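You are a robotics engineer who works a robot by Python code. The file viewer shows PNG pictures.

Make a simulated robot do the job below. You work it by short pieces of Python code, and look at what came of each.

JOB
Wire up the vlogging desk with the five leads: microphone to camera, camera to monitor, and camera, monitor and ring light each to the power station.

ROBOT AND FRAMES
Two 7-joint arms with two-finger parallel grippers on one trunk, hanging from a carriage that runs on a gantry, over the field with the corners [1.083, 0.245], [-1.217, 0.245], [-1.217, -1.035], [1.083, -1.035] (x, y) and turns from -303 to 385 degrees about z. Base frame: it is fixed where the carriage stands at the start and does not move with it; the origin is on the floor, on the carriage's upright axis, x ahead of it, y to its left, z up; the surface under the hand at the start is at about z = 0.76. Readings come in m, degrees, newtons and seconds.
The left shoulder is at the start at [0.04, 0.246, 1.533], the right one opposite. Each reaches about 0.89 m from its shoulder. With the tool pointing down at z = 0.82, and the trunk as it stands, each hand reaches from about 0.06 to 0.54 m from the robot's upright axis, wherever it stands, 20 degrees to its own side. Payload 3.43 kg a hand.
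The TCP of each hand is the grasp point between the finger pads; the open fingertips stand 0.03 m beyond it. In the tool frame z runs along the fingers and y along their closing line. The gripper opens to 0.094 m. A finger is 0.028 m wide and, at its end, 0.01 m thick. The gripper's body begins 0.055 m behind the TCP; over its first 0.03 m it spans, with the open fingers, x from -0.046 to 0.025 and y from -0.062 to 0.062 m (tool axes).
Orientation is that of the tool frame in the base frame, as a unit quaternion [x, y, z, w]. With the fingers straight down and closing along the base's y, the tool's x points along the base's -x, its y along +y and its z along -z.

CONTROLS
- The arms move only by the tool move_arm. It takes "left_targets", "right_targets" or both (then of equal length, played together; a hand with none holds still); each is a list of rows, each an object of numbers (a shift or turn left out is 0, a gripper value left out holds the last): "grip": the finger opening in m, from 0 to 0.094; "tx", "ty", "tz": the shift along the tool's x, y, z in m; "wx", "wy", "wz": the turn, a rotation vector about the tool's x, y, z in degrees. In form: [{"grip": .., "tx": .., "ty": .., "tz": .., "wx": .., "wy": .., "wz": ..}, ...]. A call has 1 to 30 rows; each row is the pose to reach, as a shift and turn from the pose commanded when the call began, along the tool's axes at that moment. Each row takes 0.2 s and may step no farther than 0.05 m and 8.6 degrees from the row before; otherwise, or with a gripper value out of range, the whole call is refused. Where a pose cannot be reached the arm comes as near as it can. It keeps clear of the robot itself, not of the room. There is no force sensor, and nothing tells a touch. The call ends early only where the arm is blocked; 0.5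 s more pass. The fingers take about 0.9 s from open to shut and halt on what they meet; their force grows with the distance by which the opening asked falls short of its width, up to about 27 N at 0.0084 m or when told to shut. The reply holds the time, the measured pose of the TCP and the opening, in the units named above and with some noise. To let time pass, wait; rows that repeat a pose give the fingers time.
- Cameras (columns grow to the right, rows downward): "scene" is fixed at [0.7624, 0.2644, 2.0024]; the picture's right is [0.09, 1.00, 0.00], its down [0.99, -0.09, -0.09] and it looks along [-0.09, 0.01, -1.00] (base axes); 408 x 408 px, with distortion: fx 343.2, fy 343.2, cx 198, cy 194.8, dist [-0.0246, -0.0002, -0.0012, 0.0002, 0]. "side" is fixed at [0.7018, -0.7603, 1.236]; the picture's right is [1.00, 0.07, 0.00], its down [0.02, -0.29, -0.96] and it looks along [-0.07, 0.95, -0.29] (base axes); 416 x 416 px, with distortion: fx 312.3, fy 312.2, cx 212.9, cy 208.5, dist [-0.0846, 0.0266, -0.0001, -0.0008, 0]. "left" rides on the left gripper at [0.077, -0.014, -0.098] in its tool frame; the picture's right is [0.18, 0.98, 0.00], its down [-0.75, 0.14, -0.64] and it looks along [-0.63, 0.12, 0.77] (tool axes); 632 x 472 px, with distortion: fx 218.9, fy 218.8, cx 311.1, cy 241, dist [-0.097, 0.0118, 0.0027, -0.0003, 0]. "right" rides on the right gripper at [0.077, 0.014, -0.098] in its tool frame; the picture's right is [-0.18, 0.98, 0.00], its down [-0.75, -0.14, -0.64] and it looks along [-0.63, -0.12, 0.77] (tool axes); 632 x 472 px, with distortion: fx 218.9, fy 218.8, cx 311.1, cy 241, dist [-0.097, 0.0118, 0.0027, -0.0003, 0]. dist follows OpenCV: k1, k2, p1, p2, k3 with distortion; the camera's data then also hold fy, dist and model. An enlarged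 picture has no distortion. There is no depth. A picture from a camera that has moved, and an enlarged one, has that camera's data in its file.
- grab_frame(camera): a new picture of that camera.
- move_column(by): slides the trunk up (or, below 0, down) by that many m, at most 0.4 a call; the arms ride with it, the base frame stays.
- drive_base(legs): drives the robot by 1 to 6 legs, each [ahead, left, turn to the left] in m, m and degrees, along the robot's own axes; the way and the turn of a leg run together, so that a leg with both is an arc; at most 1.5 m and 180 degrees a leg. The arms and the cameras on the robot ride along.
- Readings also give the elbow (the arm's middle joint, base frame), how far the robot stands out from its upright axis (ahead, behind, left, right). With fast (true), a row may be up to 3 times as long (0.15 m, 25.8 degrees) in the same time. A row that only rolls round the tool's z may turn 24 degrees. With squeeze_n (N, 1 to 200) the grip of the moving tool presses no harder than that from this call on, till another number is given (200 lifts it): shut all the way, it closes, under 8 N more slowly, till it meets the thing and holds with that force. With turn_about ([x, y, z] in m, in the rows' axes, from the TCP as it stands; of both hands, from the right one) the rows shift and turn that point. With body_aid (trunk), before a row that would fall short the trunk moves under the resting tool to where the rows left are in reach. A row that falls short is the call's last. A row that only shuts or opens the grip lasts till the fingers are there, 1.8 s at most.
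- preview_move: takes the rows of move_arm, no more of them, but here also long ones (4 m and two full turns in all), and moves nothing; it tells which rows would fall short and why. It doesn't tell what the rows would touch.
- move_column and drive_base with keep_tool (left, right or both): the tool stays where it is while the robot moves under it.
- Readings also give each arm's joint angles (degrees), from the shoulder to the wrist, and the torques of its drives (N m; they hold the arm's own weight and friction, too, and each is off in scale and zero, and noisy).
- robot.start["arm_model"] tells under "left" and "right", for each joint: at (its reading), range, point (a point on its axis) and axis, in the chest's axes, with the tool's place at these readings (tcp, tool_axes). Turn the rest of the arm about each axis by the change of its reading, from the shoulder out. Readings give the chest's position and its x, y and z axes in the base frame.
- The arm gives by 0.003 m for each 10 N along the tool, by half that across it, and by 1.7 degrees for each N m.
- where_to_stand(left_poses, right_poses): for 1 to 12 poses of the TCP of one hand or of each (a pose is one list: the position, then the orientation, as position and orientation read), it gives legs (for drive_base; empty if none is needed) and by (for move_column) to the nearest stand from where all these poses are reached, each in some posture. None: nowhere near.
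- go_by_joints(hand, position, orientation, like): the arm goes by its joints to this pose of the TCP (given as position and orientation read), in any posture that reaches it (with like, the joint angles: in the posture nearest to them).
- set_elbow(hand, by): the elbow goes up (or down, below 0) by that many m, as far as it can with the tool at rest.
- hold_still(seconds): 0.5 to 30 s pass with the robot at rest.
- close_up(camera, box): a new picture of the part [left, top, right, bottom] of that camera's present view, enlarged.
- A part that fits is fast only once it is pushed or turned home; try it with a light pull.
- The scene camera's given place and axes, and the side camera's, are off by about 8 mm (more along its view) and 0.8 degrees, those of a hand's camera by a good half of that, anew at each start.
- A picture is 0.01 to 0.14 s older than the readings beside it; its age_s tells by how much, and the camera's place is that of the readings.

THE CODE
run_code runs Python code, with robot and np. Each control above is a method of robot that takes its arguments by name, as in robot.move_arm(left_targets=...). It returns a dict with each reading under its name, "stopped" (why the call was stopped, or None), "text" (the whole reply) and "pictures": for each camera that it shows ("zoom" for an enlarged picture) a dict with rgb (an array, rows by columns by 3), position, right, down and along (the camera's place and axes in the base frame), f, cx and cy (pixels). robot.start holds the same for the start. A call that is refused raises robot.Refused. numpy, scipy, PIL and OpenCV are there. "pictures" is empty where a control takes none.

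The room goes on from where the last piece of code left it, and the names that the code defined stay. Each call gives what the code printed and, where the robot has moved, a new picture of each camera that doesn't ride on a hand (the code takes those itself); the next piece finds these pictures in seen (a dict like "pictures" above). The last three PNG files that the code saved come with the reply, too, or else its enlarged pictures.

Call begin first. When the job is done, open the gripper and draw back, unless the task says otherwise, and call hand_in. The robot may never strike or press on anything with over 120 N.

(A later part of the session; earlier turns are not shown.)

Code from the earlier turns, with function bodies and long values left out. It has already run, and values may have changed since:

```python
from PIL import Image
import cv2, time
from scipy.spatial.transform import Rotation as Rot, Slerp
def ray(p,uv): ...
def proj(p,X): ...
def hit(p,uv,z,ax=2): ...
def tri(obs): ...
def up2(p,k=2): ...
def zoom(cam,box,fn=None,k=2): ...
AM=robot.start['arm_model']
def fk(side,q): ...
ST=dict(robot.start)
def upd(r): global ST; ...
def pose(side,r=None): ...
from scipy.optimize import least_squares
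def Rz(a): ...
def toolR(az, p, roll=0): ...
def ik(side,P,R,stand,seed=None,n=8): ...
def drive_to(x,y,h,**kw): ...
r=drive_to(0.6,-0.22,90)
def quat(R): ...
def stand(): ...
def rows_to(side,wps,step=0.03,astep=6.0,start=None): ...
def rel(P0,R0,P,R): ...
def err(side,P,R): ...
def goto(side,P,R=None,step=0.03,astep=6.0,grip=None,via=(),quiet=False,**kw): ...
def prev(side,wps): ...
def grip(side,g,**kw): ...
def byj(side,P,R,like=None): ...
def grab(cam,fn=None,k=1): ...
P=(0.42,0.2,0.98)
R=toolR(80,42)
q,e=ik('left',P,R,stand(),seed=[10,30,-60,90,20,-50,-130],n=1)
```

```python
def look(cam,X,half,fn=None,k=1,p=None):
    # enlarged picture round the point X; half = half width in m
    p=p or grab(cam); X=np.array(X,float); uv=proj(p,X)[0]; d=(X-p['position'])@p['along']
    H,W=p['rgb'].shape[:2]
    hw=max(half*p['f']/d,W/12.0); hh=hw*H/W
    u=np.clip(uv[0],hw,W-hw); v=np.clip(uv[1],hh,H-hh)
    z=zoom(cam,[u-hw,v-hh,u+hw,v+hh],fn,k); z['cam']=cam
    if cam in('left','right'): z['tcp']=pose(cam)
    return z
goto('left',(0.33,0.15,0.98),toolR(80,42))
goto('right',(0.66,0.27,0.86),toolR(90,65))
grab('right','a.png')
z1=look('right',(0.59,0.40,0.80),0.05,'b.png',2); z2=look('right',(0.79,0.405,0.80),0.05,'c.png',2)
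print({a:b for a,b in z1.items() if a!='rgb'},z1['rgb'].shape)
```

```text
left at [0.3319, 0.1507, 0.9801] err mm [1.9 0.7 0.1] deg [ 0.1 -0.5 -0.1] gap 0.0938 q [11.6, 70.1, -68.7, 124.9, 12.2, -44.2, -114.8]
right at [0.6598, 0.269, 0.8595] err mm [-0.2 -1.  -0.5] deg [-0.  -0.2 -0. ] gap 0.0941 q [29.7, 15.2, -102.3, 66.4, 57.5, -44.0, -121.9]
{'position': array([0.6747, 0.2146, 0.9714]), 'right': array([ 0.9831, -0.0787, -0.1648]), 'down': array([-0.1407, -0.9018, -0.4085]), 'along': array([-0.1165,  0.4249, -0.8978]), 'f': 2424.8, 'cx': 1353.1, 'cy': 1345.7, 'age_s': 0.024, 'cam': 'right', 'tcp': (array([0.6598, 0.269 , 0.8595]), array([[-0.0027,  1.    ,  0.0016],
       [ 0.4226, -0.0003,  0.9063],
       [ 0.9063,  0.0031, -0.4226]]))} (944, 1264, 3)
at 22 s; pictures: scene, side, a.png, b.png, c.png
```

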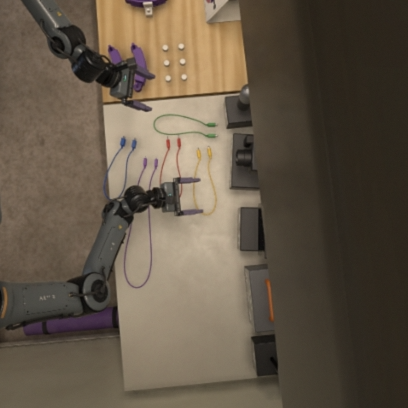

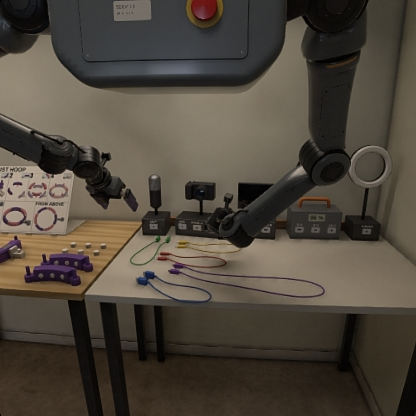

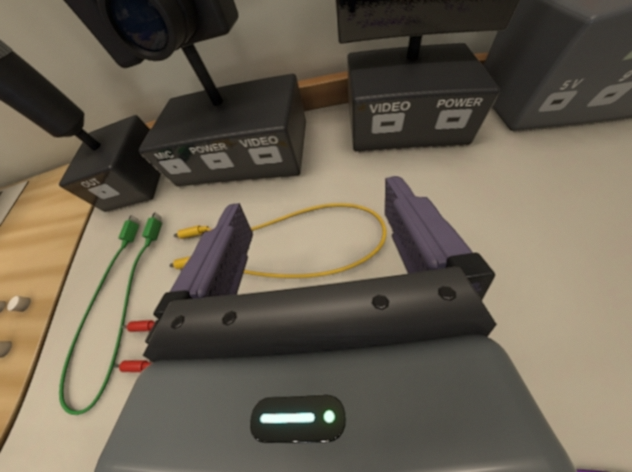

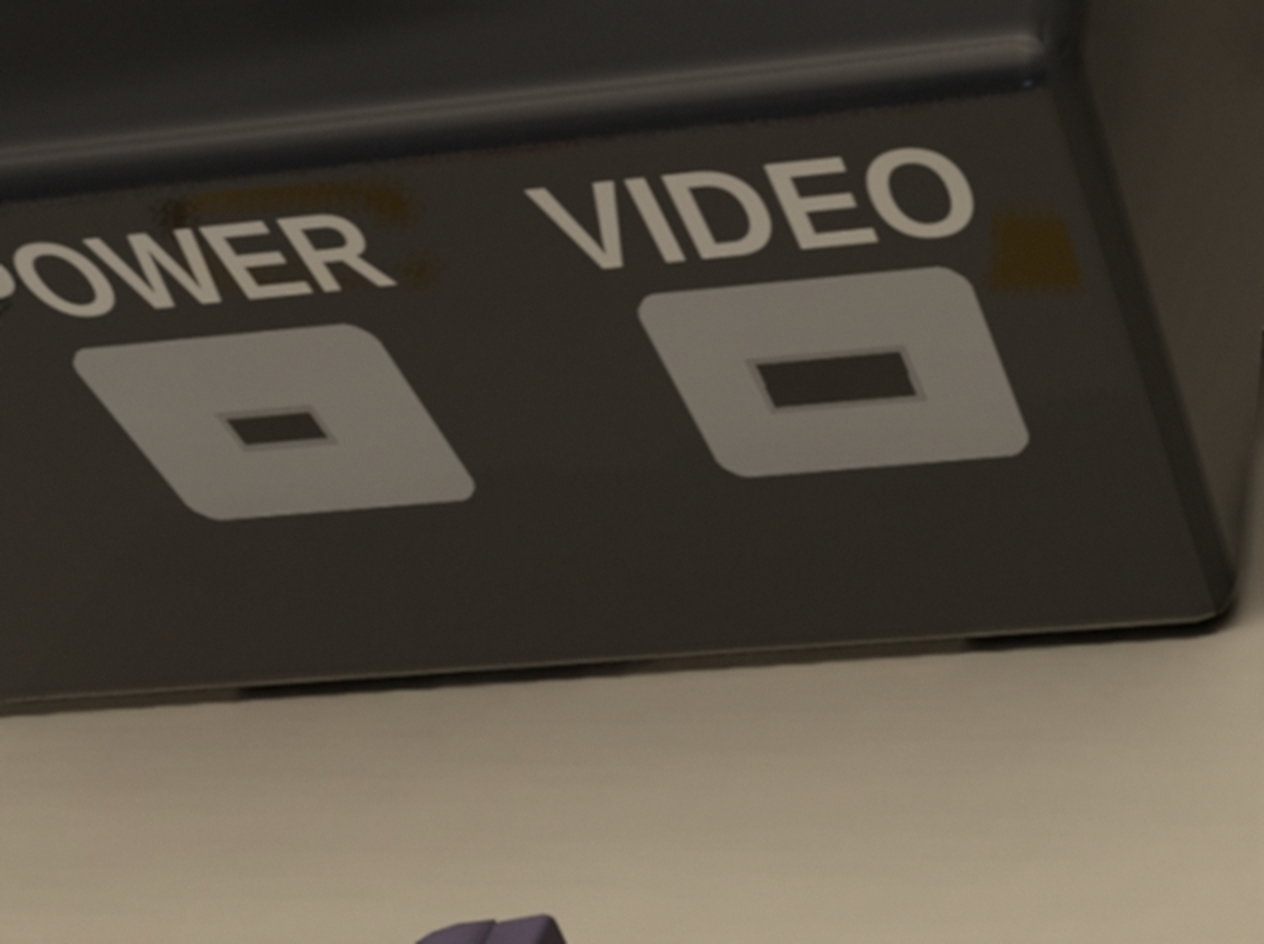

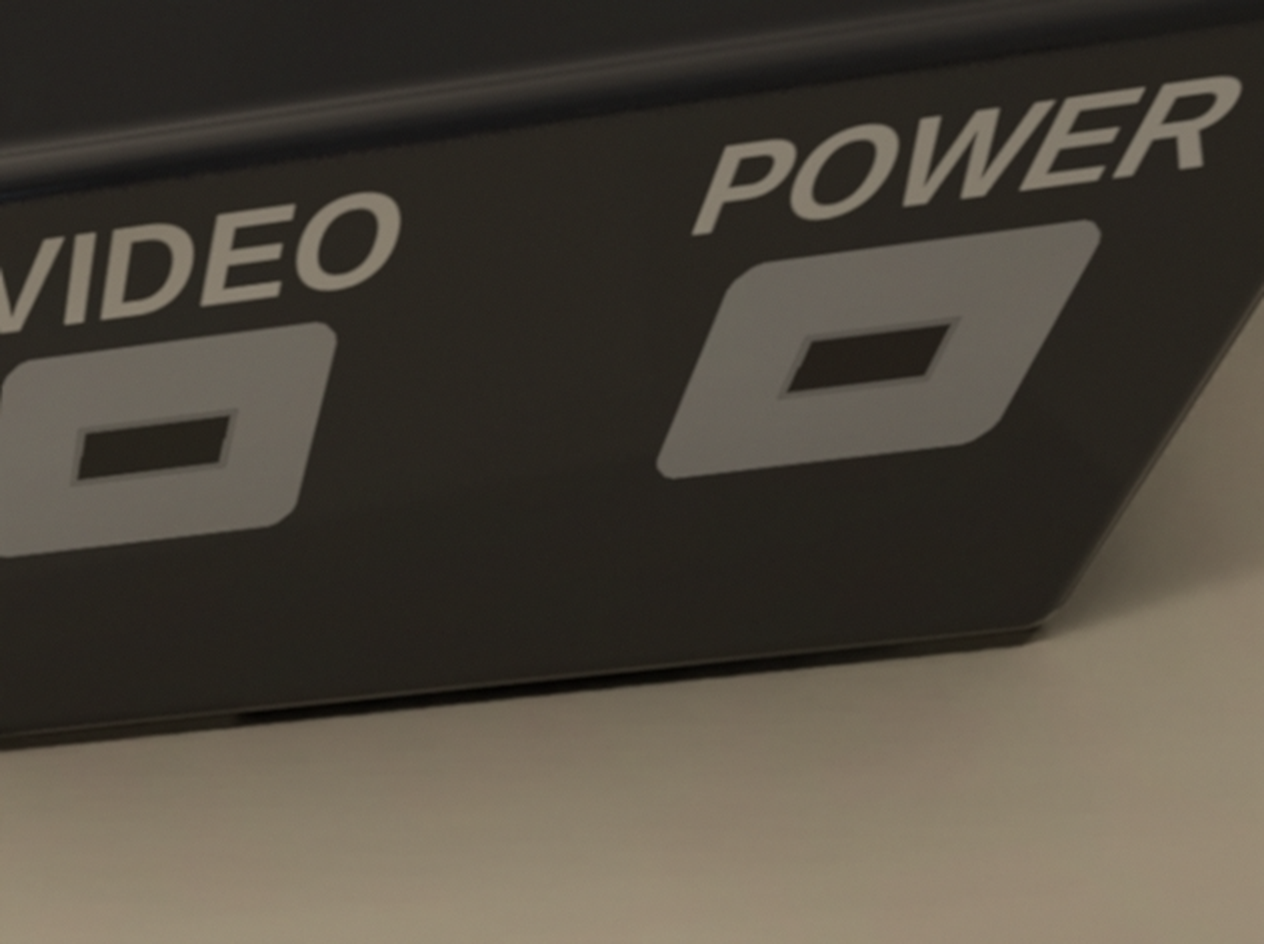

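```python
SOCK={'mic':[0.376,0.405,0.797],'cMIC':[0.494,0.412,0.797],'cPOW':[0.553,0.404,0.797],'cVID':[0.612,0.395,0.797],
      'mVID':[0.755,0.409,0.797],'mPOW':[0.826,0.40,0.797],'p5':[0.96,0.408,0.797],'p9':[1.02,0.408,0.797],'p12':[1.085,0.407,0.797],'ring':[1.225,0.407,0.797]}
SOCK={k:np.array(v) for k,v in SOCK.items()}
AZ={'mic':93,'cMIC':82,'cPOW':82,'cVID':82,'mVID':83,'mPOW':83,'p5':90,'p9':90,'p12':90,'ring':90}
CORR={'left':np.zeros(6),'right':np.zeros(6),'side':np.zeros(6),'scene':np.zeros(6)}
def fix(p,cam=None,c=None):
    c=CORR[cam or p['cam']] if c is None else c
    q=dict(p); R=np.stack([p['right'],p['down'],p['along']],1); U,_,Vt=np.linalg.svd(R); R=U@Vt
    q['position']=p['position']+R@c[:3]; R2=R@Rot.from_rotvec(c[3:]).as_matrix()
    q['right'],q['down'],q['along']=R2.T; q['raw']={k:v for k,v in p.items() if k!='rgb'}
    return q
def rectify(p,O,eu,ev,hu,hv,ppm=10000):
    nu,nv=int(2*hu*ppm)+1,int(2*hv*ppm)+1
    U,V=np.meshgrid((np.arange(nu)-(nu-1)/2)/ppm,(np.arange(nv)-(nv-1)/2)/ppm)
    X=O+U[...,None]*eu+V[...,None]*ev-p['position']
    zz=X@p['along']; x=(X@p['right'])/zz; y=(X@p['down'])/zz
    if p.get('dist') is not None:
        k1,k2,p1,p2,k3=p['dist']; r2=x*x+y*y; s=1+k1*r2+k2*r2*r2
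        x,y=x*s+2*p1*x*y+p2*(r2+2*x*x),y*s+p1*(r2+2*y*y)+2*p2*x*y
    im=cv2.remap(p['rgb'],(x*p['f']+p['cx']).astype('f4'),(y*p.get('fy',p['f'])+p['cy']).astype('f4'),cv2.INTER_CUBIC)
    return im,(lambda u,v:O+(u-(nu-1)/2)/ppm*eu+(v-(nv-1)/2)/ppm*ev)
def detect(z,name):
    p=fix(z); a=np.radians(AZ[name]); eu=np.array([np.sin(a),-np.cos(a),0]); ev=np.array([0,0,-1.])
    im,back=rectify(p,SOCK[name],eu,ev,0.032,0.028)
    g=cv2.GaussianBlur(im.astype('f4').mean(2),(0,0),1.2)
    best=None
    c=g[180:380,200:440]; hi=np.percentile(c,70)
    for fr in (0.72,0.8):
        m=(g>hi*fr).astype('u1'); cs,h=cv2.findContours(m,cv2.RETR_CCOMP,cv2.CHAIN_APPROX_NONE)
        if h is None: continue
        for i,cn in enumerate(cs):
            par=h[0][i][3]
            if par<0: continue
            A=cv2.contourArea(cn); Ap=cv2.contourArea(cs[par])
            if not(600<A<12000 and 45000<Ap<95000): continue
            M=cv2.moments(cn); u,v=M['m10']/M['m00'],M['m01']/M['m00']; Mp=cv2.moments(cs[par]); up,vp=Mp['m10']/Mp['m00'],Mp['m01']/Mp['m00']
            if np.hypot(u-up,v-vp)>10: continue
            best=(u,v,cv2.boundingRect(cn)[2:],cv2.boundingRect(cs[par])[2:],(round(u-up,1),round(v-vp,1)))
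        if best: break
    if not best: return None,im
    return (proj(p,back(best[0],best[1]))[0],best[2:]),im
OBS=[]
def observe(cam,names,verbose=False):
    p=grab(cam); out=[]
    for n in names:
        uv=proj(fix(p,cam),SOCK[n])[0]; H,W=p['rgb'].shape[:2]; dd=SOCK[n]-p['position']
        if dd@p['along']<0.45*np.linalg.norm(dd) or not(20<uv[0]<W-20 and 15<uv[1]<H-15): continue
        z=look(cam,SOCK[n],0.045,p=p); d,im=detect(z,n)
        if d is None: out.append(n+':-'); continue
        OBS.append(dict(cam=cam,name=n,uv=d[0],p={k:v for k,v in z.items() if k!='rgb'},t=ST['time'],base=list(ST['robot x, y, heading']))); out.append(n+(str(d[1]) if verbose else ''))
    print(cam,out)
observe('right',list(SOCK),True); observe('left',list(SOCK),True); observe('side',list(SOCK),True)
```

```text
right ['mic((35, 38), (324, 244), (-6.2, 1.2))', 'cMIC:-', 'cPOW:-', 'cVID:-', 'mVID:-', 'mPOW:-', 'p5:-']
left ['mic:-', 'cMIC:-', 'cPOW:-', 'cVID:-', 'mVID:-', 'mPOW:-', 'p5:-', 'p9:-']
side ['mic((51, 50), (337, 246), (-2.2, 1.4))', 'cMIC((52, 51), (339, 244), (-2.8, 1.3))', 'cPOW((103, 45), (340, 243), (-1.6, 0.1))', 'cVID:-', 'mVID:-', 'mPOW((140, 65), (490, 421), (4.5, -6.1))', 'p5((140, 65), (343, 243), (0.5, 0.9))', 'p9((103, 44), (342, 244), (0.0, 0.5))', 'p12((73, 71), (342, 244), (0.1, 0.6))', 'ring((73, 73), (341, 241), (0.2, 0.2))']
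at 22 s; pictures: 068_zoom.png, 069_zoom.png, 070_zoom.png
```

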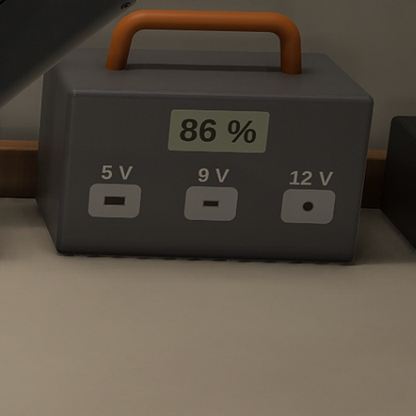

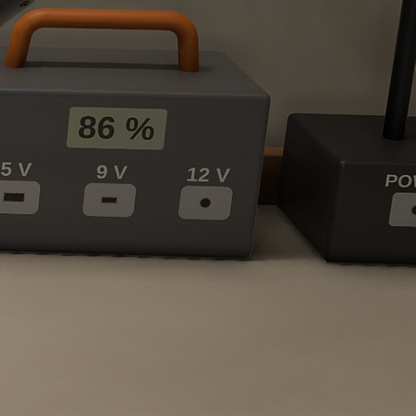

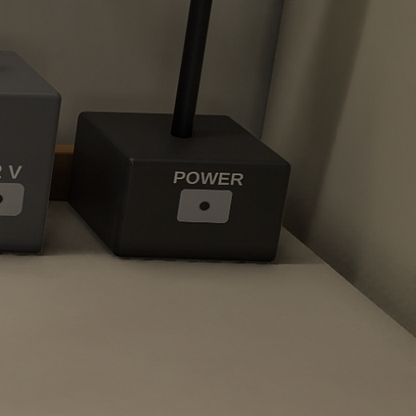

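```python
def tile(ims,fn='a.png',cols=3,w=None):
    if w: ims=[cv2.resize(i,(w,int(i.shape[0]*w/i.shape[1])),interpolation=cv2.INTER_AREA) for i in ims]
    h=max(i.shape[0] for i in ims); w=max(i.shape[1] for i in ims); rows=(len(ims)+cols-1)//cols
    T=np.zeros((rows*h,min(cols,len(ims))*w,3),'u1')
    for k,i in enumerate(ims): T[k//cols*h:k//cols*h+i.shape[0],k%cols*w:k%cols*w+i.shape[1]]=i
    Image.fromarray(T).save(fn)
ims=[]
for cam,n in [('right','cPOW'),('right','cVID'),('right','mVID'),('left','mic'),('left','cMIC'),('side','cMIC')]:
    z=look(cam,SOCK[n],0.045); ims.append(detect(z,n)[1])
tile(ims,w=300)
```

```text
at 22 s; pictures: a.png
```

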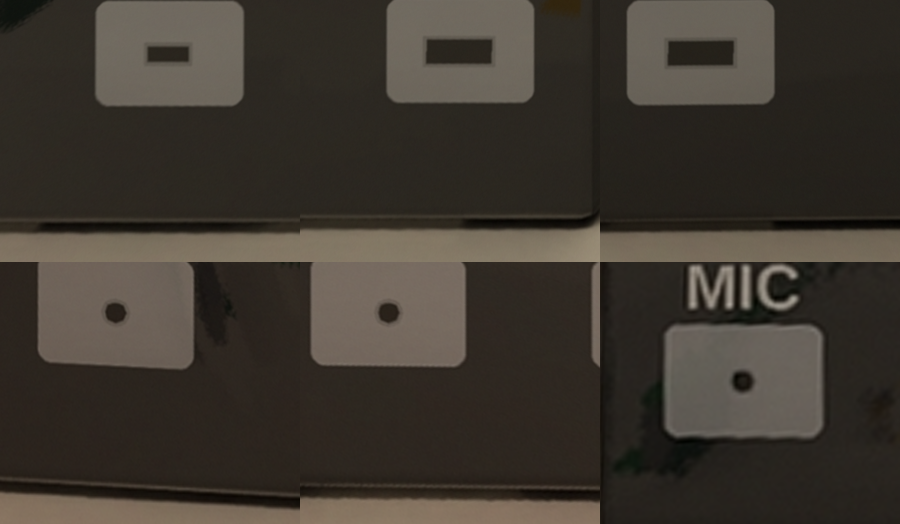

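```python
def detect(z,name,hu=0.036,hv=0.04):
    p=fix(z); a=np.radians(AZ[name]); eu=np.array([np.sin(a),-np.cos(a),0]); ev=np.array([0,0,-1.])
    im,back=rectify(p,SOCK[name],eu,ev,hu,hv)
    g=cv2.GaussianBlur(im.astype('f4').mean(2),(0,0),1.0); found=[]
    for th in range(30,150,5):
        m=(g>th).astype('u1'); cs,h=cv2.findContours(m,cv2.RETR_CCOMP,cv2.CHAIN_APPROX_NONE)
        if h is None: continue
        for i,cn in enumerate(cs):
            par=h[0][i][3]
            if par<0: continue
            A=cv2.contourArea(cn)
            if not 600<A<12000: continue
            Ap=cv2.contourArea(cs[par])
            if not(52000<Ap<92000) or Ap<0.97*cv2.contourArea(cv2.convexHull(cs[par])): continue
            M=cv2.moments(cn); u,v=M['m10']/M['m00'],M['m01']/M['m00']; Mp=cv2.moments(cs[par]); up,vp=Mp['m10']/Mp['m00'],Mp['m01']/Mp['m00']
            if np.hypot(u-up,v-vp)>6: continue
            found.append((u,v,cv2.boundingRect(cn)[2:],cv2.boundingRect(cs[par])[2:],(round(u-up,1),round(v-vp,1))))
    if not found: return None,im
    best=found[len(found)//2]
    return (proj(p,back(best[0],best[1]))[0],best[2:]),im
OBS=[]
for k in SOCK: SOCK[k]=SOCK[k]+[0,0.015,0]
def blank(): Image.fromarray(np.zeros((8,8,3),'u1')).save('a.png')
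observe('right',list(SOCK),True); observe('left',list(SOCK),True); observe('side',list(SOCK))
for P,R in [((0.60,0.29,0.87),toolR(110,50)),((0.72,0.31,0.85),toolR(75,55,15)),((0.76,0.27,0.87),toolR(120,70,-20)),((0.86,0.30,0.86),toolR(85,60)),((0.80,0.33,0.85),toolR(90,42))]:
    goto('right',P,R,quiet=True); observe('right',list(SOCK))
print(ST['right_elbow'],ST['right_joint angles']); blank()
```

```text
right ['mic:-', 'cMIC((48, 46), (347, 247), (-5.0, 2.6))', 'cPOW((100, 40), (345, 246), (-3.5, 1.8))', 'cVID((156, 61), (345, 246), (-3.1, 2.9))', 'mVID((155, 60), (339, 244), (0.3, 2.2))', 'mPOW((134, 60), (337, 242), (2.3, 2.5))', 'p5((137, 63), (329, 234), (3.2, 1.9))', 'p9:-']
left ['mic((52, 50), (353, 263), (-0.4, 3.8))', 'cMIC((51, 49), (348, 250), (1.2, 3.5))', 'cPOW((102, 42), (350, 250), (1.0, 2.3))', 'cVID((161, 63), (352, 251), (2.6, 3.3))', 'mVID((159, 62), (349, 247), (3.8, 3.1))', 'mPOW:-', 'p5:-', 'p9:-']
side ['mic', 'cMIC', 'cPOW', 'cVID:-', 'mVID:-', 'mPOW:-', 'p5', 'p9', 'p12', 'ring']
right ['mic:-', 'cMIC:-', 'cPOW', 'cVID', 'mVID', 'mPOW']
right ['mic:-', 'cMIC:-', 'cPOW', 'cVID:-', 'mVID', 'mPOW']
right ['mic:-', 'cMIC:-', 'cPOW', 'cVID', 'mVID', 'mPOW:-', 'p5', 'p9', 'p12']
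right ['cMIC:-', 'cPOW:-', 'cVID:-', 'mVID', 'mPOW', 'p5', 'p9', 'p12']
right ['cMIC:-', 'cPOW:-', 'cVID:-', 'mVID:-', 'mPOW:-', 'p5', 'p9']
[1.017, -0.0043, 1.197] [35.4, 36.0, -82.4, 77.8, 2.6, -41.6, -97.6]
at 31 s; pictures: scene, side, a.png
```

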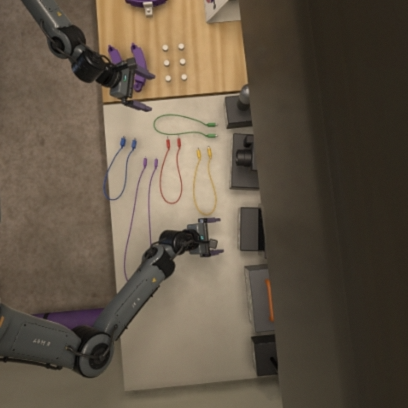

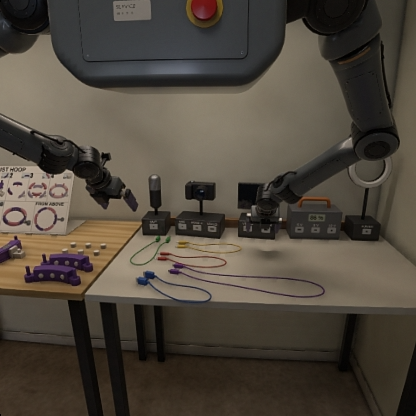

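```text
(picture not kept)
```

```python
def bundle(obs=None,verbose=True):
    obs=obs or OBS
    names=sorted({o['name'] for o in obs}); cams=['left','right','side']
    x0=np.r_[np.concatenate([CORR[c] for c in cams]),np.concatenate([SOCK[n] for n in names])]
    S0={n:SOCK[n].copy() for n in names}
    def res(x):
        out=[]
        for o in obs:
            i=cams.index(o['cam']); p=fix(o['p'],c=x[6*i:6*i+6]); j=names.index(o['name']); X=x[18+3*j:21+3*j]
            oo,d=ray(p,o['uv']); v=X-oo; e=v-d*(v@d)
            out.append(e/(0.0002 if o['cam']!='side' else 0.0006))
        return np.array(out)
    def f(x):
        pr=np.concatenate([x[6*i:6*i+6]/np.r_[[0.005]*3,[0.01]*3] for i in range(3)])
        ps=np.concatenate([(x[18+3*j:21+3*j]-S0[n])/0.03 for j,n in enumerate(names)])
        return np.r_[res(x).ravel(),pr,ps]
    s=least_squares(f,x0,x_scale=0.001,loss='soft_l1',f_scale=2); x=s.x
    cov=np.linalg.inv(s.jac.T@s.jac); sd=np.sqrt(np.diag(cov))
    for i,c in enumerate(cams):
        CORR[c]=x[6*i:6*i+6].copy(); print(c,(CORR[c][:3]*1000).round(2),np.degrees(CORR[c][3:]).round(2),'sd',(sd[6*i:6*i+3]*1000).round(2),np.degrees(sd[6*i+3:6*i+6]).round(2))
    for j,n in enumerate(names):
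        SOCK[n]=x[18+3*j:21+3*j].copy()
        if verbose: print(n,SOCK[n],(sd[18+3*j:21+3*j]*1000).round(2))
    e=np.linalg.norm(res(x),axis=1)*np.array([0.2 if o['cam']!='side' else 0.6 for o in obs]); print('res mm',e.round(2))
bundle()
for P,R in [((0.82,0.27,0.90),toolR(60,60,25)),((0.74,0.26,0.90),toolR(135,60,-10)),((0.70,0.25,0.95),toolR(90,85,0)),((0.66,0.24,0.88),toolR(100,35,-30)),((0.70,0.24,0.88),toolR(80,35,30))]:
    goto('right',P,R,quiet=True); observe('right',list(SOCK))
goto('right',(0.85,0.12,0.98),toolR(95,42))
for P,R in [((0.40,0.28,0.87),toolR(85,60)),((0.46,0.31,0.86),toolR(70,50,15)),((0.50,0.27,0.88),toolR(105,70,-15)),((0.52,0.26,0.88),toolR(45,60,0)),((0.58,0.28,0.86),toolR(80,40,-30)),((0.6,0.26,0.88),toolR(75,40,30)),((0.48,0.24,0.95),toolR(80,85,0))]:
    goto('left',P,R,quiet=True); observe('left',list(SOCK))
bundle(); blank()
```

```text
left [-1.75  0.97 -0.81] [ 0.15  0.1  -0.14] sd [1.71 2.98 3.07] [0.42 0.22 0.19]
right [-0.47  4.98 -2.96] [ 0.73 -0.18  0.2 ] sd [0.3  0.48 0.34] [0.08 0.05 0.04]
side [-1.65 -1.29 -0.67] [ 0.36 -0.16 -0.03] sd [4.56 4.73 1.92] [0.22 0.2  0.08]
cMIC [0.4853 0.4244 0.8046] [0.5  0.64 0.57]
cPOW [0.5466 0.4151 0.8048] [0.36 0.41 0.43]
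cVID [0.6082 0.4061 0.8046] [0.26 0.38 0.42]
mPOW [0.8213 0.4133 0.8044] [0.25 0.41 0.4 ]
mVID [0.7498 0.4217 0.8046] [0.23 0.41 0.37]
mic [0.3686 0.4141 0.8048] [1.02 1.44 1.4 ]
p12 [1.0862 0.427  0.8023] [0.99 0.82 0.71]
p5 [0.9568 0.4269 0.8027] [0.39 0.42 0.43]
p9 [1.0213 0.4268 0.8027] [0.53 0.47 0.43]
ring [1.2248 0.424  0.8021] [11.57 26.04  9.6 ]
res mm [0.05 0.47 0.23 0.38 0.51 0.19 0.   0.06 0.03 0.08 0.05 0.01 0.04 0.07 0.4  0.06 0.4  0.   0.28 0.12 0.12 0.19 0.1  0.09 0.27 0.24 0.1  0.41 0.43
 0.11 0.2  0.15 0.05 0.16 0.03 0.24 0.14 0.11]
right ['mic:-', 'cMIC:-', 'cPOW:-', 'cVID:-', 'mVID', 'mPOW', 'p5', 'p9', 'p12']
right ['mic:-', 'cMIC:-', 'cPOW', 'cVID:-', 'mVID:-', 'mPOW:-', 'p5', 'p9']
right ['mic:-', 'cMIC:-', 'cPOW:-', 'cVID', 'mVID', 'mPOW:-', 'p5', 'p9', 'p12']
right ['cPOW', 'cVID', 'mVID', 'mPOW', 'p5', 'p9', 'p12:-', 'ring:-']
right ['mic:-', 'cMIC:-', 'cPOW', 'cVID:-']
right at [0.8485, 0.1204, 0.9812] err mm [-1.5  0.4  1.2] deg [ 0.1 -0.1  0. ] gap 0.0941 q [-22.8, 56.1, -36.9, 129.2, 21.2, -48.9, -137.7]
left ['mic', 'cMIC', 'cPOW', 'cVID', 'mVID', 'mPOW:-']
left ['mic', 'cMIC', 'cPOW', 'cVID', 'mVID']
left ['mic', 'cMIC', 'cPOW', 'cVID:-', 'mVID', 'mPOW', 'p5', 'p9:-', 'p12:-', 'ring:-']
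left ['mic', 'cMIC', 'cPOW', 'cVID', 'mVID', 'mPOW', 'p5:-', 'p9:-', 'p12:-', 'ring:-']
left ['cPOW', 'cVID', 'mVID', 'mPOW:-', 'p5:-', 'p9:-', 'p12:-', 'ring:-']
left ['mic:-', 'cMIC', 'cPOW', 'cVID', 'mVID']
left ['mic:-', 'cMIC', 'cPOW', 'cVID', 'mVID:-', 'mPOW', 'p5', 'p9', 'p12:-', 'ring:-']
left [-2.52  0.45  4.74] [ 0.45  0.24 -0.38] sd [0.18 0.19 0.15] [0.03 0.03 0.02]
right [-1.48 -0.18 -0.27] [ 0.08 -0.09  0.13] sd [0.22 0.24 0.19] [0.04 0.04 0.03]
side [ 1.66 -1.23  4.94] [ 0.29 -0.4  -0.32] sd [4.54 4.71 1.52] [0.21 0.2  0.06]
cMIC [0.4836 0.4282 0.8006] [0.15 0.25 0.22]
cPOW [0.5448 0.4187 0.8016] [0.13 0.18 0.17]
cVID [0.6065 0.4101 0.8016] [0.15 0.21 0.21]
mPOW [0.8204 0.4181 0.8015] [0.17 0.22 0.17]
mVID [0.7486 0.4264 0.8017] [0.14 0.19 0.15]
mic [0.3672 0.4158 0.8019] [0.37 0.59 0.61]
p12 [1.0796 0.4266 0.8048] [1.01 0.84 0.71]
p5 [0.9552 0.4301 0.8017] [0.3  0.32 0.24]
p9 [1.0191 0.4297 0.8021] [0.43 0.38 0.32]
ring [1.2205 0.4263 0.8034] [11.47 26.1   9.58]
res mm [0.88 1.22 0.91 0.16 0.13 0.96 0.87 1.56 1.25 1.21 0.87 0.53 0.45 0.08 0.6  0.71 1.82 0.   0.94 1.04 0.83 0.71 0.43 0.68 0.72 0.38 0.69 0.45 0.44
 0.52 0.07 0.57 0.46 0.62 0.63 0.36 1.32 1.61 0.44 0.41 0.59 0.88 0.92 0.58 0.95 1.01 0.73 1.2  1.54 1.44 1.18 1.81 1.36 0.79 0.64 0.31 0.58 0.62
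 1.52 1.01 0.87 0.73 1.08 0.25 0.25 0.05 0.14 0.18 0.67 0.39 0.61 0.42 0.3  0.23 0.1  0.32 0.24 0.45 0.36 0.1  0.48 0.36 0.7  0.32 1.01 0.69 0.18
 0.76 0.67 0.71 1.15 1.44 1.73]
at 61 s; pictures: scene, side, a.png
```

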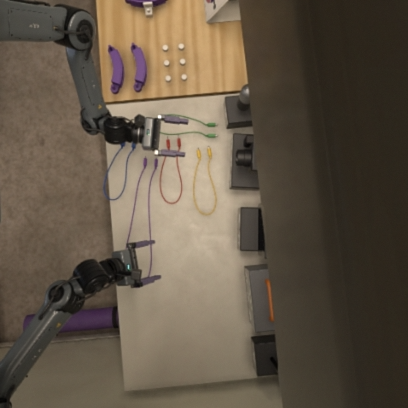

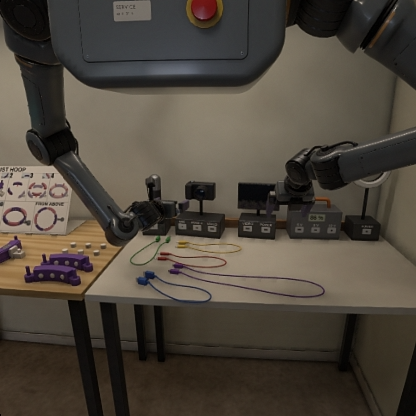

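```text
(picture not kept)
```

```python
for n in SOCK: SOCK[n][2]=0.8018
AZ.update({'cMIC':81.6,'cPOW':81.6,'cVID':81.6,'mVID':83.4,'mPOW':83.4,'p5':89.7,'p9':89.7,'p12':89.7})
SOCK['p12'][:2]=[1.083,0.4295]; SOCK['ring'][:2]=[1.2215,0.427]
goto('left',(0.28,0.12,0.98),toolR(70,50))
goto('right',(0.70,0.22,0.93),toolR(140,42))
prev('right',[((0.53,0.30,0.86),toolR(180,42)),((0.52,0.345,0.793),toolR(183,42))])
goto('right',(0.54,0.29,0.85),toolR(180,42),grip=0.06)
print(ST['right_elbow'])
grab('right','a.png')
def topview(cam,X,half=0.04,ppm=8000,az=90,p=None,z=None):
    z=z or look(cam,X,half*1.3,p=p); a=np.radians(az); ev=-np.array([np.cos(a),np.sin(a),0]); eu=np.array([np.sin(a),-np.cos(a),0])
    im,back=rectify(fix(z),np.array(X,float),eu,ev,half,half,ppm); return im,back,z
im,bk,zy1=topview('right',(0.505,0.325,0.767),0.04); Image.fromarray(im).save('b.png')
```

```text
left at [0.282, 0.1215, 0.9808] err mm [2.  1.5 0.8] deg [-0.   0.  -0.1] gap 0.0938 q [49.5, 79.3, -121.2, 122.1, 32.5, -22.6, -120.1]
right at [0.6998, 0.2197, 0.9287] err mm [-0.2 -0.3 -1.3] deg [ 0.1 -0.   0.1] gap 0.0941 q [10.7, 39.0, -44.7, 102.2, -30.2, -28.7, -140.6]
preview: right hand would fall short: row 5, 6 (row 5: the arm is stretched; short by 0.01 m and 0.0 degrees; the last pose is in reach with the trunk moved by -0.2 m; with body_aid the robot looks for a place from which the rows are in reach)
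right at [0.5418, 0.289, 0.8494] err mm [ 1.8 -1.  -0.6] deg [-0.3 -0.2 -0. ] gap 0.0599 q [46.6, 2.7, -73.2, 34.0, -46.4, 8.5, -166.8]
[0.8264, 0.0769, 1.2051]
at 67 s; pictures: scene, side, a.png, b.png
```

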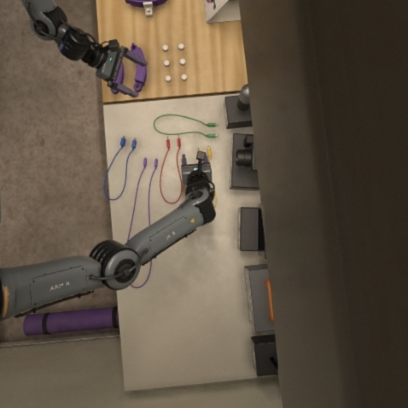

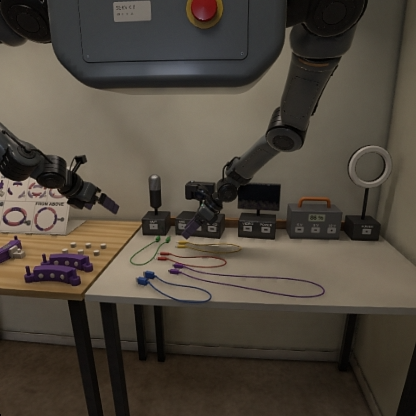

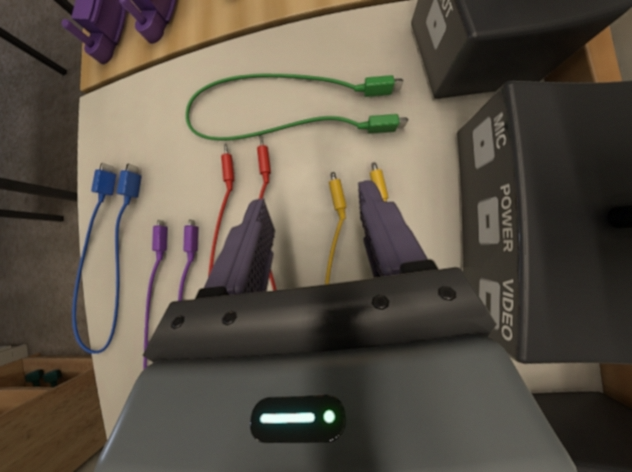

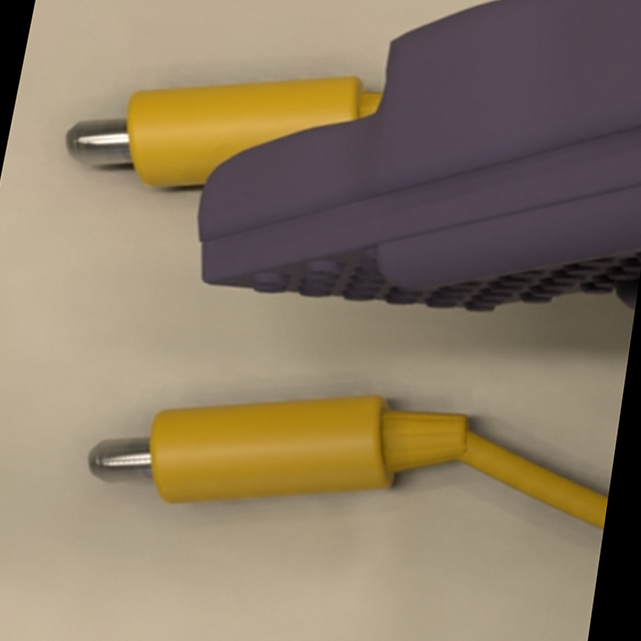

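```python
S=robot.start['pictures']['scene']; D=fix(robot.start['pictures']['side'],'side')
print('wall foot',hit(S,(20,348),0),hit(S,(100,338),0),'table end',hit(D,(405,293),0.76),hit(D,(380,243),0.76))
def ik2(side,P,R,stand,seed):
    q,e=ik(side,P,R,stand,seed=seed,n=1); _,_,pts=fk(side,q); x,y,h,cz=stand
    el=Rz(h)@pts[3]+[x,y,cz]; rg=np.array(AM[side]['range'])
    return q,e,el.round(2),int(np.min(np.minimum(q-rg[:,0],rg[:,1]-q)))
RP=[10,10,20,90,0,-70,120]; LN=[10,30,-60,90,20,-50,-110]
for st in [(0.8,0.0,30,1.40),(0.8,0.1,15,1.40),(0.9,0.0,45,1.4),(0.85,0.15,0,1.4),(0.95,-0.1,65,1.4)]:
    print(st)
    for nm,sd,P,R,seed in [('R ring','right',(1.2215,0.395,0.826),toolR(90,42),RP),('R 12V','right',(1.083,0.395,0.826),toolR(90,42),RP),('L view','left',(1.10,0.33,0.86),toolR(35,70),LN),('L ring','left',(1.2215,0.395,0.826),toolR(90,42),LN)]:
        print('  ',nm,*ik2(sd,P,R,st,seed))
for st in [(0.85,-0.1,90,1.40),(0.75,-0.1,90,1.40),(0.6,-0.1,65,1.4),(0.3,-0.05,45,1.4)]:
    print(st)
    for nm,sd,P,R,seed in [('L pick','left',(0.52,0.34,0.793),toolR(183,42),[10,30,-30,90,20,-70,-60]),('R pick','right',(0.52,0.34,0.793),toolR(183,42),[10,10,20,90,0,-70,60])]:
        print('  ',nm,*ik2(sd,P,R,st,seed))
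```

```text
wall foot [ 1.3687 -0.8111  0.    ] [ 1.3503 -0.3492  0.    ] table end [1.1911 0.0415 0.76  ] [1.2766 0.415  0.76  ]
(0.8, 0.0, 30, 1.4)
   R ring [ 29. -20.  -7.  33. -19. -33. 147.] 0.0 [1.05 0.   1.14] 3
   R 12V [  9. -19. -28.  57. -11. -37. 157.] 0.0 [ 0.96 -0.05  1.09] 4
   L view [   8.   24.  -78.   83.   68.  -25. -147.] 0.01 [0.7  0.35 1.08] 16
   L ring [ 41.   3. -71.  44. -15. -80. -48.] 0.01 [0.92 0.34 1.15] 26
(0.8, 0.1, 15, 1.4)
   R ring [ 22. -19. -17.  42. -30. -38. 150.] 0.0 [1.01 0.03 1.12] 4
   R 12V [ -1. -16. -32.  67. -21. -42. 153.] 0.0 [ 0.89 -0.02  1.08] 7
   L view [ -17.    8.  -51.   87.   69.   -6. -164.] 0.0 [0.69 0.35 1.07] 8
   L ring [ 30.  12. -69.  63.  16. -95. -65.] 0.0 [0.94 0.43 1.11] 20
(0.9, 0.0, 45, 1.4)
   R ring [  4. -14. -12.  69. -14. -40. 156.] 0.0 [ 1.08 -0.05  1.08] 9
   R 12V [ -5. -15. -32.  73.   3. -36. 158.] 0.0 [ 1.03 -0.07  1.08] 8
   L view [   5.   28.  -82.   90.   61.  -17. -150.] 0.0 [0.68 0.32 1.09] 22
   L ring [ 35.   3. -82.  58.  12. -83. -74.] 0.01 [0.9  0.33 1.12] 26
(0.85, 0.15, 0, 1.4)
   R ring [ 16. -19. -31.  47. -35. -39. 153.] 0.0 [1.   0.03 1.1 ] 4
   R 12V [ -8. -14. -40.  72. -25. -46. 148.] 0.0 [0.87 0.01 1.08] 9
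   L view [ -34.   -3.  -37.   90.   70.   10. -164.] 0.0 [0.72 0.36 1.11] 8
   L ring [  15.   25.  -58.   85.    2. -106.  -42.] 0.0 [0.99 0.52 1.1 ] 9
(0.95, -0.1, 65, 1.4)
   R ring [  7. -14.  -4.  68.  -2. -37. 158.] 0.0 [ 1.14 -0.07  1.08] 9
   R 12V [  4. -18. -25.  65.  14. -32. 164.] 0.0 [ 1.11 -0.07  1.08] 5
   L view [  26.   31.  -94.   83.   41.  -15. -134.] 0.0 [0.67 0.22 1.12] 38
   L ring [ 42. -10. -86.  37.  -1. -64. -75.] 0.0 [0.92 0.2  1.16] 13
(0.85, -0.1, 90, 1.4)
   L pick [ 20.  22. -54.  65.  25. -92. -69.] 0.0 [0.5  0.07 1.1 ] 23
   R pick [ 33. -23. -54.  26. -32. -16. 172.] 75.58 [0.94 0.12 1.16] 0
(0.75, -0.1, 90, 1.4)
   L pick [ 24.  13. -54.  61. -12. -98. -33.] 0.0 [0.45 0.09 1.1 ] 17
   R pick [ 34. -23. -24.  16. -35. -27. 143.] 19.65 [0.85 0.14 1.16] 0
(0.6, -0.1, 65, 1.4)
   L pick [  13.   15.  -42.   69.    4. -108.  -32.] 0.0 [0.37 0.16 1.08] 7
   R pick [ 32. -23. -36.  20. -49. -31. 142.] 40.76 [0.78 0.06 1.16] 0
(0.3, -0.05, 45, 1.4)
   L pick [ 41. -15. -30.  10.  -0. -94. -14.] 2.15 [0.39 0.24 1.17] 8
   R pick [ 42. -23.  19.   7.  -7. -72.  57.] 23.73 [0.58 0.06 1.19] 0
at 67 s; pictures: none, as the robot has not moved
```

```python
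import itertools
def search(tasks,xs,ys,hs,czs,top=6):
    out=[]
    for st in itertools.product(xs,ys,hs,czs):
        ms=[];info=[]
        for sd,P,R,seed in tasks:
            q,e,el,m=ik2(sd,P,R,st,seed)
            if e>0.5 or el[1]>0.38 or el[0]>1.24: m=-1
            ms.append(m); info.append((q.astype(int).tolist(),el.tolist()))
            if m<0: break
        out.append((min(ms),st,info))
    out.sort(key=lambda o:-o[0])
    for o in out[:top]: print(o)
t=time.time()
search([('right',(1.2215,0.395,0.826),toolR(90,42),RP),('right',(1.083,0.395,0.826),toolR(90,42),RP),('left',(1.03,0.33,0.86),toolR(40,65),LN)],[0.7,0.8,0.9],[0.0,0.1,0.2],[20,40,60],[1.3,1.4],4)
search([('right',(0.52,0.34,0.793),toolR(183,42),[10,10,20,90,0,-70,60]),('right',(0.55,0.30,0.9),toolR(90,42),RP)],[0.2,0.3,0.4],[0.0,0.1],[30,50,70],[1.3,1.4],4)
print(time.time()-t)
```

```text
(12, (0.7, 0.1, 40, 1.4), [([20, -10, 20, 55, -36, -48, 143], [0.97, 0.07, 1.09]), ([-1, -11, -1, 77, -30, -45, 156], [0.87, 0.0, 1.07]), ([13, 3, -88, 70, 72, -34, -152], [0.64, 0.35, 1.07])])
(12, (0.8, 0.0, 60, 1.4), [([6, -11, 18, 74, -26, -44, 154], [1.02, -0.01, 1.07]), ([-7, -11, -6, 84, -9, -40, 159], [0.97, -0.06, 1.07]), ([22, 17, -98, 82, 55, -32, -143], [0.61, 0.3, 1.09])])
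(11, (0.7, 0.0, 60, 1.4), [([20, -9, 37, 60, -30, -48, 140], [0.97, 0.05, 1.09]), ([2, -12, 11, 78, -22, -43, 156], [0.9, -0.02, 1.07]), ([30, 2, -103, 64, 48, -38, -129], [0.6, 0.29, 1.1])])
(11, (0.7, 0.2, 40, 1.4), [([11, -9, 31, 68, -52, -54, 147], [0.93, 0.12, 1.07]), ([-11, -8, 9, 90, -45, -45, 160], [0.84, 0.05, 1.06]), ([0, -11, -80, 59, 73, -19, -160], [0.64, 0.35, 1.07])])
(7, (0.3, 0.0, 50, 1.4), [([32, -16, 14, 22, -46, -77, 91], [0.58, 0.08, 1.14]), ([-21, -9, -17, 106, -10, -51, 159], [0.41, -0.16, 1.08])])
(7, (0.4, 0.0, 70, 1.4), [([14, -9, 6, 50, -77, -62, 135], [0.64, 0.07, 1.08]), ([-31, -2, -30, 114, 21, -41, 159], [0.57, -0.18, 1.1])])
(5, (0.3, 0.0, 70, 1.4), [([18, -18, 45, 53, -65, -94, 100], [0.51, 0.1, 1.09]), ([-31, -7, -5, 117, -8, -46, 166], [0.45, -0.17, 1.1])])
(4, (0.4, 0.0, 50, 1.4), [([26, -19, -3, 26, -56, -66, 111], [0.64, 0.07, 1.13]), ([-24, -5, -37, 106, 13, -46, 153], [0.5, -0.18, 1.08])])
31.821573972702026
at 67 s; pictures: none, as the robot has not moved
```

```python
def local(P):
    x,y,h,cz=stand(); return Rz(h)@np.array([P[0],P[1],0])+[x,y,cz+P[2]]
def tuck_right():
    P=local((0.22,-0.2,-0.43)); R=toolR(stand()[2]+180+10,0); q,e=ik('right',P,R,stand(),seed=[-30,0,-10,130,0,-100,0],n=1); print(q,e); byj('right',P,R,q)
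goto('right',(0.66,0.2,0.98),toolR(170,30),grip=0.094)
tuck_right()
drive_to(0.80,-0.06,90.6)
P=(0.52,0.22,0.95);R=toolR(180,42); q,e=ik('left',P,R,stand(),seed=[20,22,-54,65,25,-92,-69],n=1); print(q,e); print(ST['left_position'],ST['stands out'])
```

```text
right at [0.6571, 0.1999, 0.9784] err mm [-2.9 -0.1 -1.6] deg [ 0.3  0.5 -0.2] gap 0.094 q [42.9, 39.1, -69.0, 102.4, -55.9, -20.4, -128.7]
[ -32.   18.  -20.  139.   16. -104.    0.] 0.0
Traceback (most recent call last):
  File "code17", line 7, in <module>
    tuck_right()
    ~~~~~~~~~~^^
  File "code17", line 5, in tuck_right
    P=local((0.22,-0.2,-0.43)); R=toolR(stand()[2]+180+10,0); q,e=ik('right',P,R,stand(),seed=[-30,0,-10,130,0,-100,0],n=1); print(q,e); byj('right',P,R,q)
                                                                                                                                         ~~~^^^^^^^^^^^^^^^
  File "code8", line 40, in byj
    r=upd(robot.go_by_joints(hand=side,position=[float(v) for v in P],orientation=quat(R),**kw))
          ~~~~~~~~~~~~~~~~~~^^^^^^^^^^^^^^^^^^^^^^^^^^^^^^^^^^^^^^^^^^^^^^^^^^^^^^^^^^^^^^^^^^^
Refused: it found no way there; nothing moved
at 69 s; pictures: scene, side
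```

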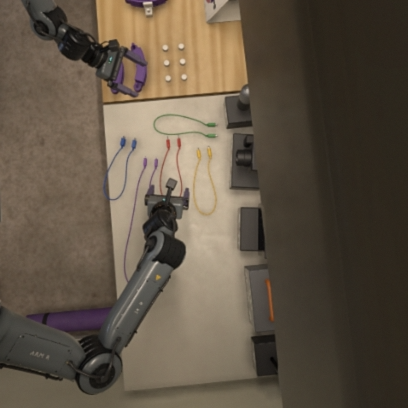

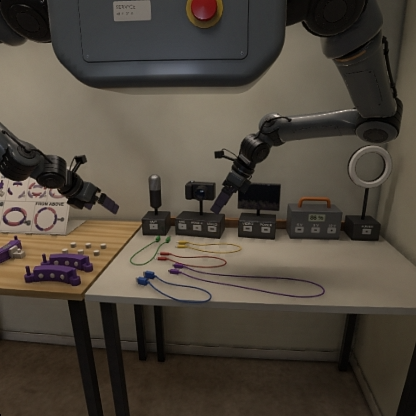

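```python
goto('right',(0.78,0.12,0.99),toolR(90,15),astep=8)
goto('right',(0.80,0.06,1.0),toolR(0,0),astep=8)
goto('right',local((0.22,-0.2,-0.43)),toolR(-80,0),astep=8)
print(ST['right_elbow'],ST['stands out'])
```

```text
right at [0.7809, 0.1212, 0.9928] err mm [0.9 1.2 2.8] deg [-0.  -0.2 -0. ] gap 0.094 q [45.2, 46.3, -76.5, 123.5, -83.5, -50.2, -20.2]
right at [0.7997, 0.0601, 1.0005] err mm [-0.3  0.1  0.5] deg [-0.1 -0.2 -0.1] gap 0.094 q [73.8, 47.8, -109.2, 129.5, -72.1, -28.0, 80.0]
right at [0.7984, 0.0011, 1.0015] err mm [ 1.9 -0.8  0.1] deg [0.  0.  0.1] gap 0.094 q [70.4, 47.2, -112.2, 137.2, -73.6, -35.7, 167.9]
[1.0699, 0.0563, 1.3394] [0.394, 0.094, 0.649, 0.551]
at 77 s; pictures: scene, side
```

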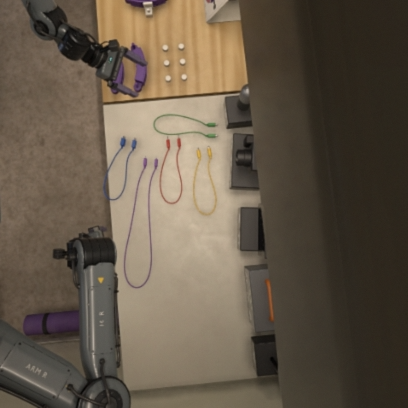

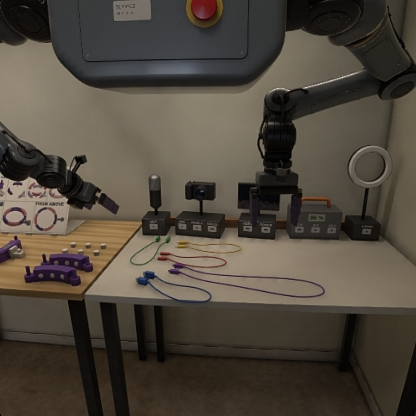

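```python
r=upd(robot.set_elbow(hand='right',by=-0.25)); print(ST['right_elbow'],ST['right_joint angles'],ST['stands out'])
try:
    byj('right',local((0.22,-0.2,-0.43)),toolR(-80,0),[-32,18,-20,139,16,-104,0])
except Exception as e: print(e)
print(ST['right_elbow'],ST['right_joint angles'],ST['stands out'])
```

```text
[1.0788, 0.035, 1.3049] [59.1, 49.6, -99.0, 136.6, -81.7, -37.3, 166.3] [0.394, 0.094, 0.649, 0.555]
it found no way there; nothing moved
[1.0788, 0.035, 1.3049] [59.1, 49.6, -99.0, 136.6, -81.7, -37.3, 166.3] [0.394, 0.094, 0.649, 0.555]
at 78 s; pictures: scene, side
```

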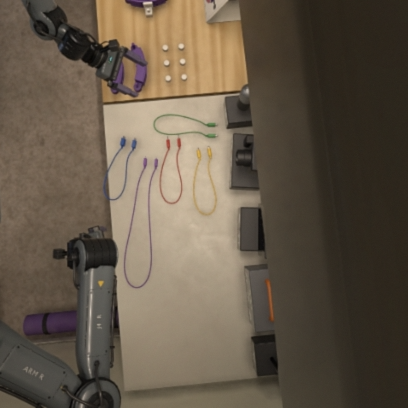

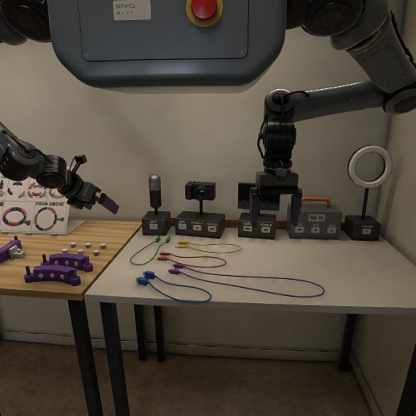

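```python
def fkw(side,q,st=None):
    x,y,h,cz=st or stand(); p,R,pts=fk(side,q); o=np.array([x,y,cz]); return Rz(h)@p+o,Rz(h)@R,[Rz(h)@t+o for t in pts]
def showpath(side,qs,n=4):
    q0=np.array(ST[side+'_joint angles'])
    for q in qs:
        for s in np.linspace(0,1,n+1)[1:]:
            p,R,pts=fkw(side,q0+(np.array(q)-q0)*s); print('  tcp',p.round(2),'wrist',pts[5].round(2),'elbow',pts[3].round(2))
        q0=np.array(q)
def byq(side,q):
    p,R,_=fkw(side,q); return byj(side,p,R,q)
qs=[[25,40,-65,120,-45,-55,110],[-5,25,-35,122,-5,-75,50],[-30,10,-15,132,10,-100,5]]
showpath('right',qs,2)
```

```text
tcp [0.69 0.05 0.99] wrist [0.74 0.03 1.17] elbow [1.06 0.   1.24]
  tcp [0.65 0.13 0.98] wrist [0.71 0.06 1.14] elbow [ 1.04 -0.05  1.19]
  tcp [0.64 0.17 1.01] wrist [0.7  0.07 1.16] elbow [ 1.   -0.1   1.14]
  tcp [0.7  0.18 1.  ] wrist [0.73 0.09 1.16] elbow [ 0.97 -0.18  1.12]
  tcp [0.75 0.12 0.99] wrist [0.75 0.06 1.17] elbow [ 0.93 -0.25  1.11]
  tcp [0.79 0.03 0.97] wrist [0.79 0.03 1.16] elbow [ 0.9  -0.32  1.13]
at 78 s; pictures: none, as the robot has not moved
```

```python
for q in qs: byq('right',q)
print(ST['stands out'])
showpath('left',[[20,50,-70,120,10,-60,-100],[10,30,-40,115,5,-90,-50]],2)
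```

```text
right at [0.6493, 0.1282, 0.9788] q [26.7, 40.1, -66.6, 119.9, -45.5, -54.6, 111.5] elbow [1.0421, -0.0389, 1.1891]
right at [0.7044, 0.1822, 1.002] q [-5.6, 24.4, -34.7, 122.1, -3.4, -74.9, 47.9] elbow [0.9671, -0.1846, 1.1165]
right at [0.7913, 0.0284, 0.973] q [-30.2, 9.9, -14.9, 132.1, 9.4, -99.7, 5.4] elbow [0.8974, -0.3181, 1.1248]
[0.395, 0.175, 0.649, 0.36]
  tcp [0.38 0.17 0.97] wrist [0.34 0.04 1.1 ] elbow [ 0.06 -0.09  1.29]
  tcp [0.44 0.2  0.99] wrist [0.42 0.07 1.13] elbow [ 0.11 -0.09  1.21]
  tcp [0.43 0.24 1.01] wrist [0.44 0.12 1.16] elbow [ 0.15 -0.1   1.17]
  tcp [0.4  0.25 1.02] wrist [0.44 0.16 1.19] elbow [ 0.2  -0.11  1.14]
at 83 s; pictures: scene, side
```

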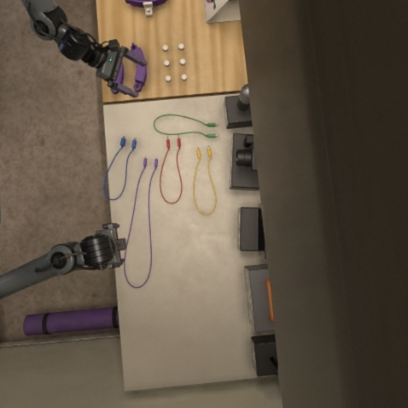

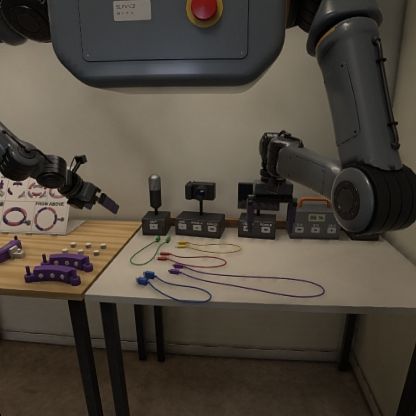

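```python
byq('left',[15,40,-55,118,8,-70,-80])
drive_to(0.84,-0.08,90.6)
P=(0.55,0.27,0.90);R=toolR(180,42); q,e=ik('left',P,R,stand(),seed=[20,22,-54,65,25,-92,-69],n=1); print(q,e); showpath('left',[q],3)
byj('left',P,R,q)
prev('left',[((0.54,0.32,0.86),toolR(183,42)),((0.52,0.345,0.793),toolR(183,42))])
grab('left','a.png')
```

```text
left at [0.4461, 0.2449, 1.023] q [15.3, 40.1, -55.0, 118.0, 7.1, -70.3, -79.2] elbow [0.1552, -0.0947, 1.1711]
base [0.8397, -0.0827, 90.7] [0.8386, -0.0829, 1.4346]
[  13.   34.  -59.   97.   10. -109.  -50.] 0.0
  tcp [0.64 0.36 0.97] wrist [0.68 0.26 1.12] elbow [0.4  0.04 1.17]
  tcp [0.59 0.32 0.92] wrist [0.68 0.27 1.08] elbow [0.41 0.04 1.16]
  tcp [0.55 0.27 0.9 ] wrist [0.68 0.27 1.04] elbow [0.42 0.03 1.15]
left at [0.5506, 0.2704, 0.8996] q [12.8, 33.9, -57.9, 97.0, 8.6, -109.4, -49.1] elbow [0.4221, 0.0328, 1.1486]
preview: every row is in reach
at 90 s; pictures: scene, side, a.png
```

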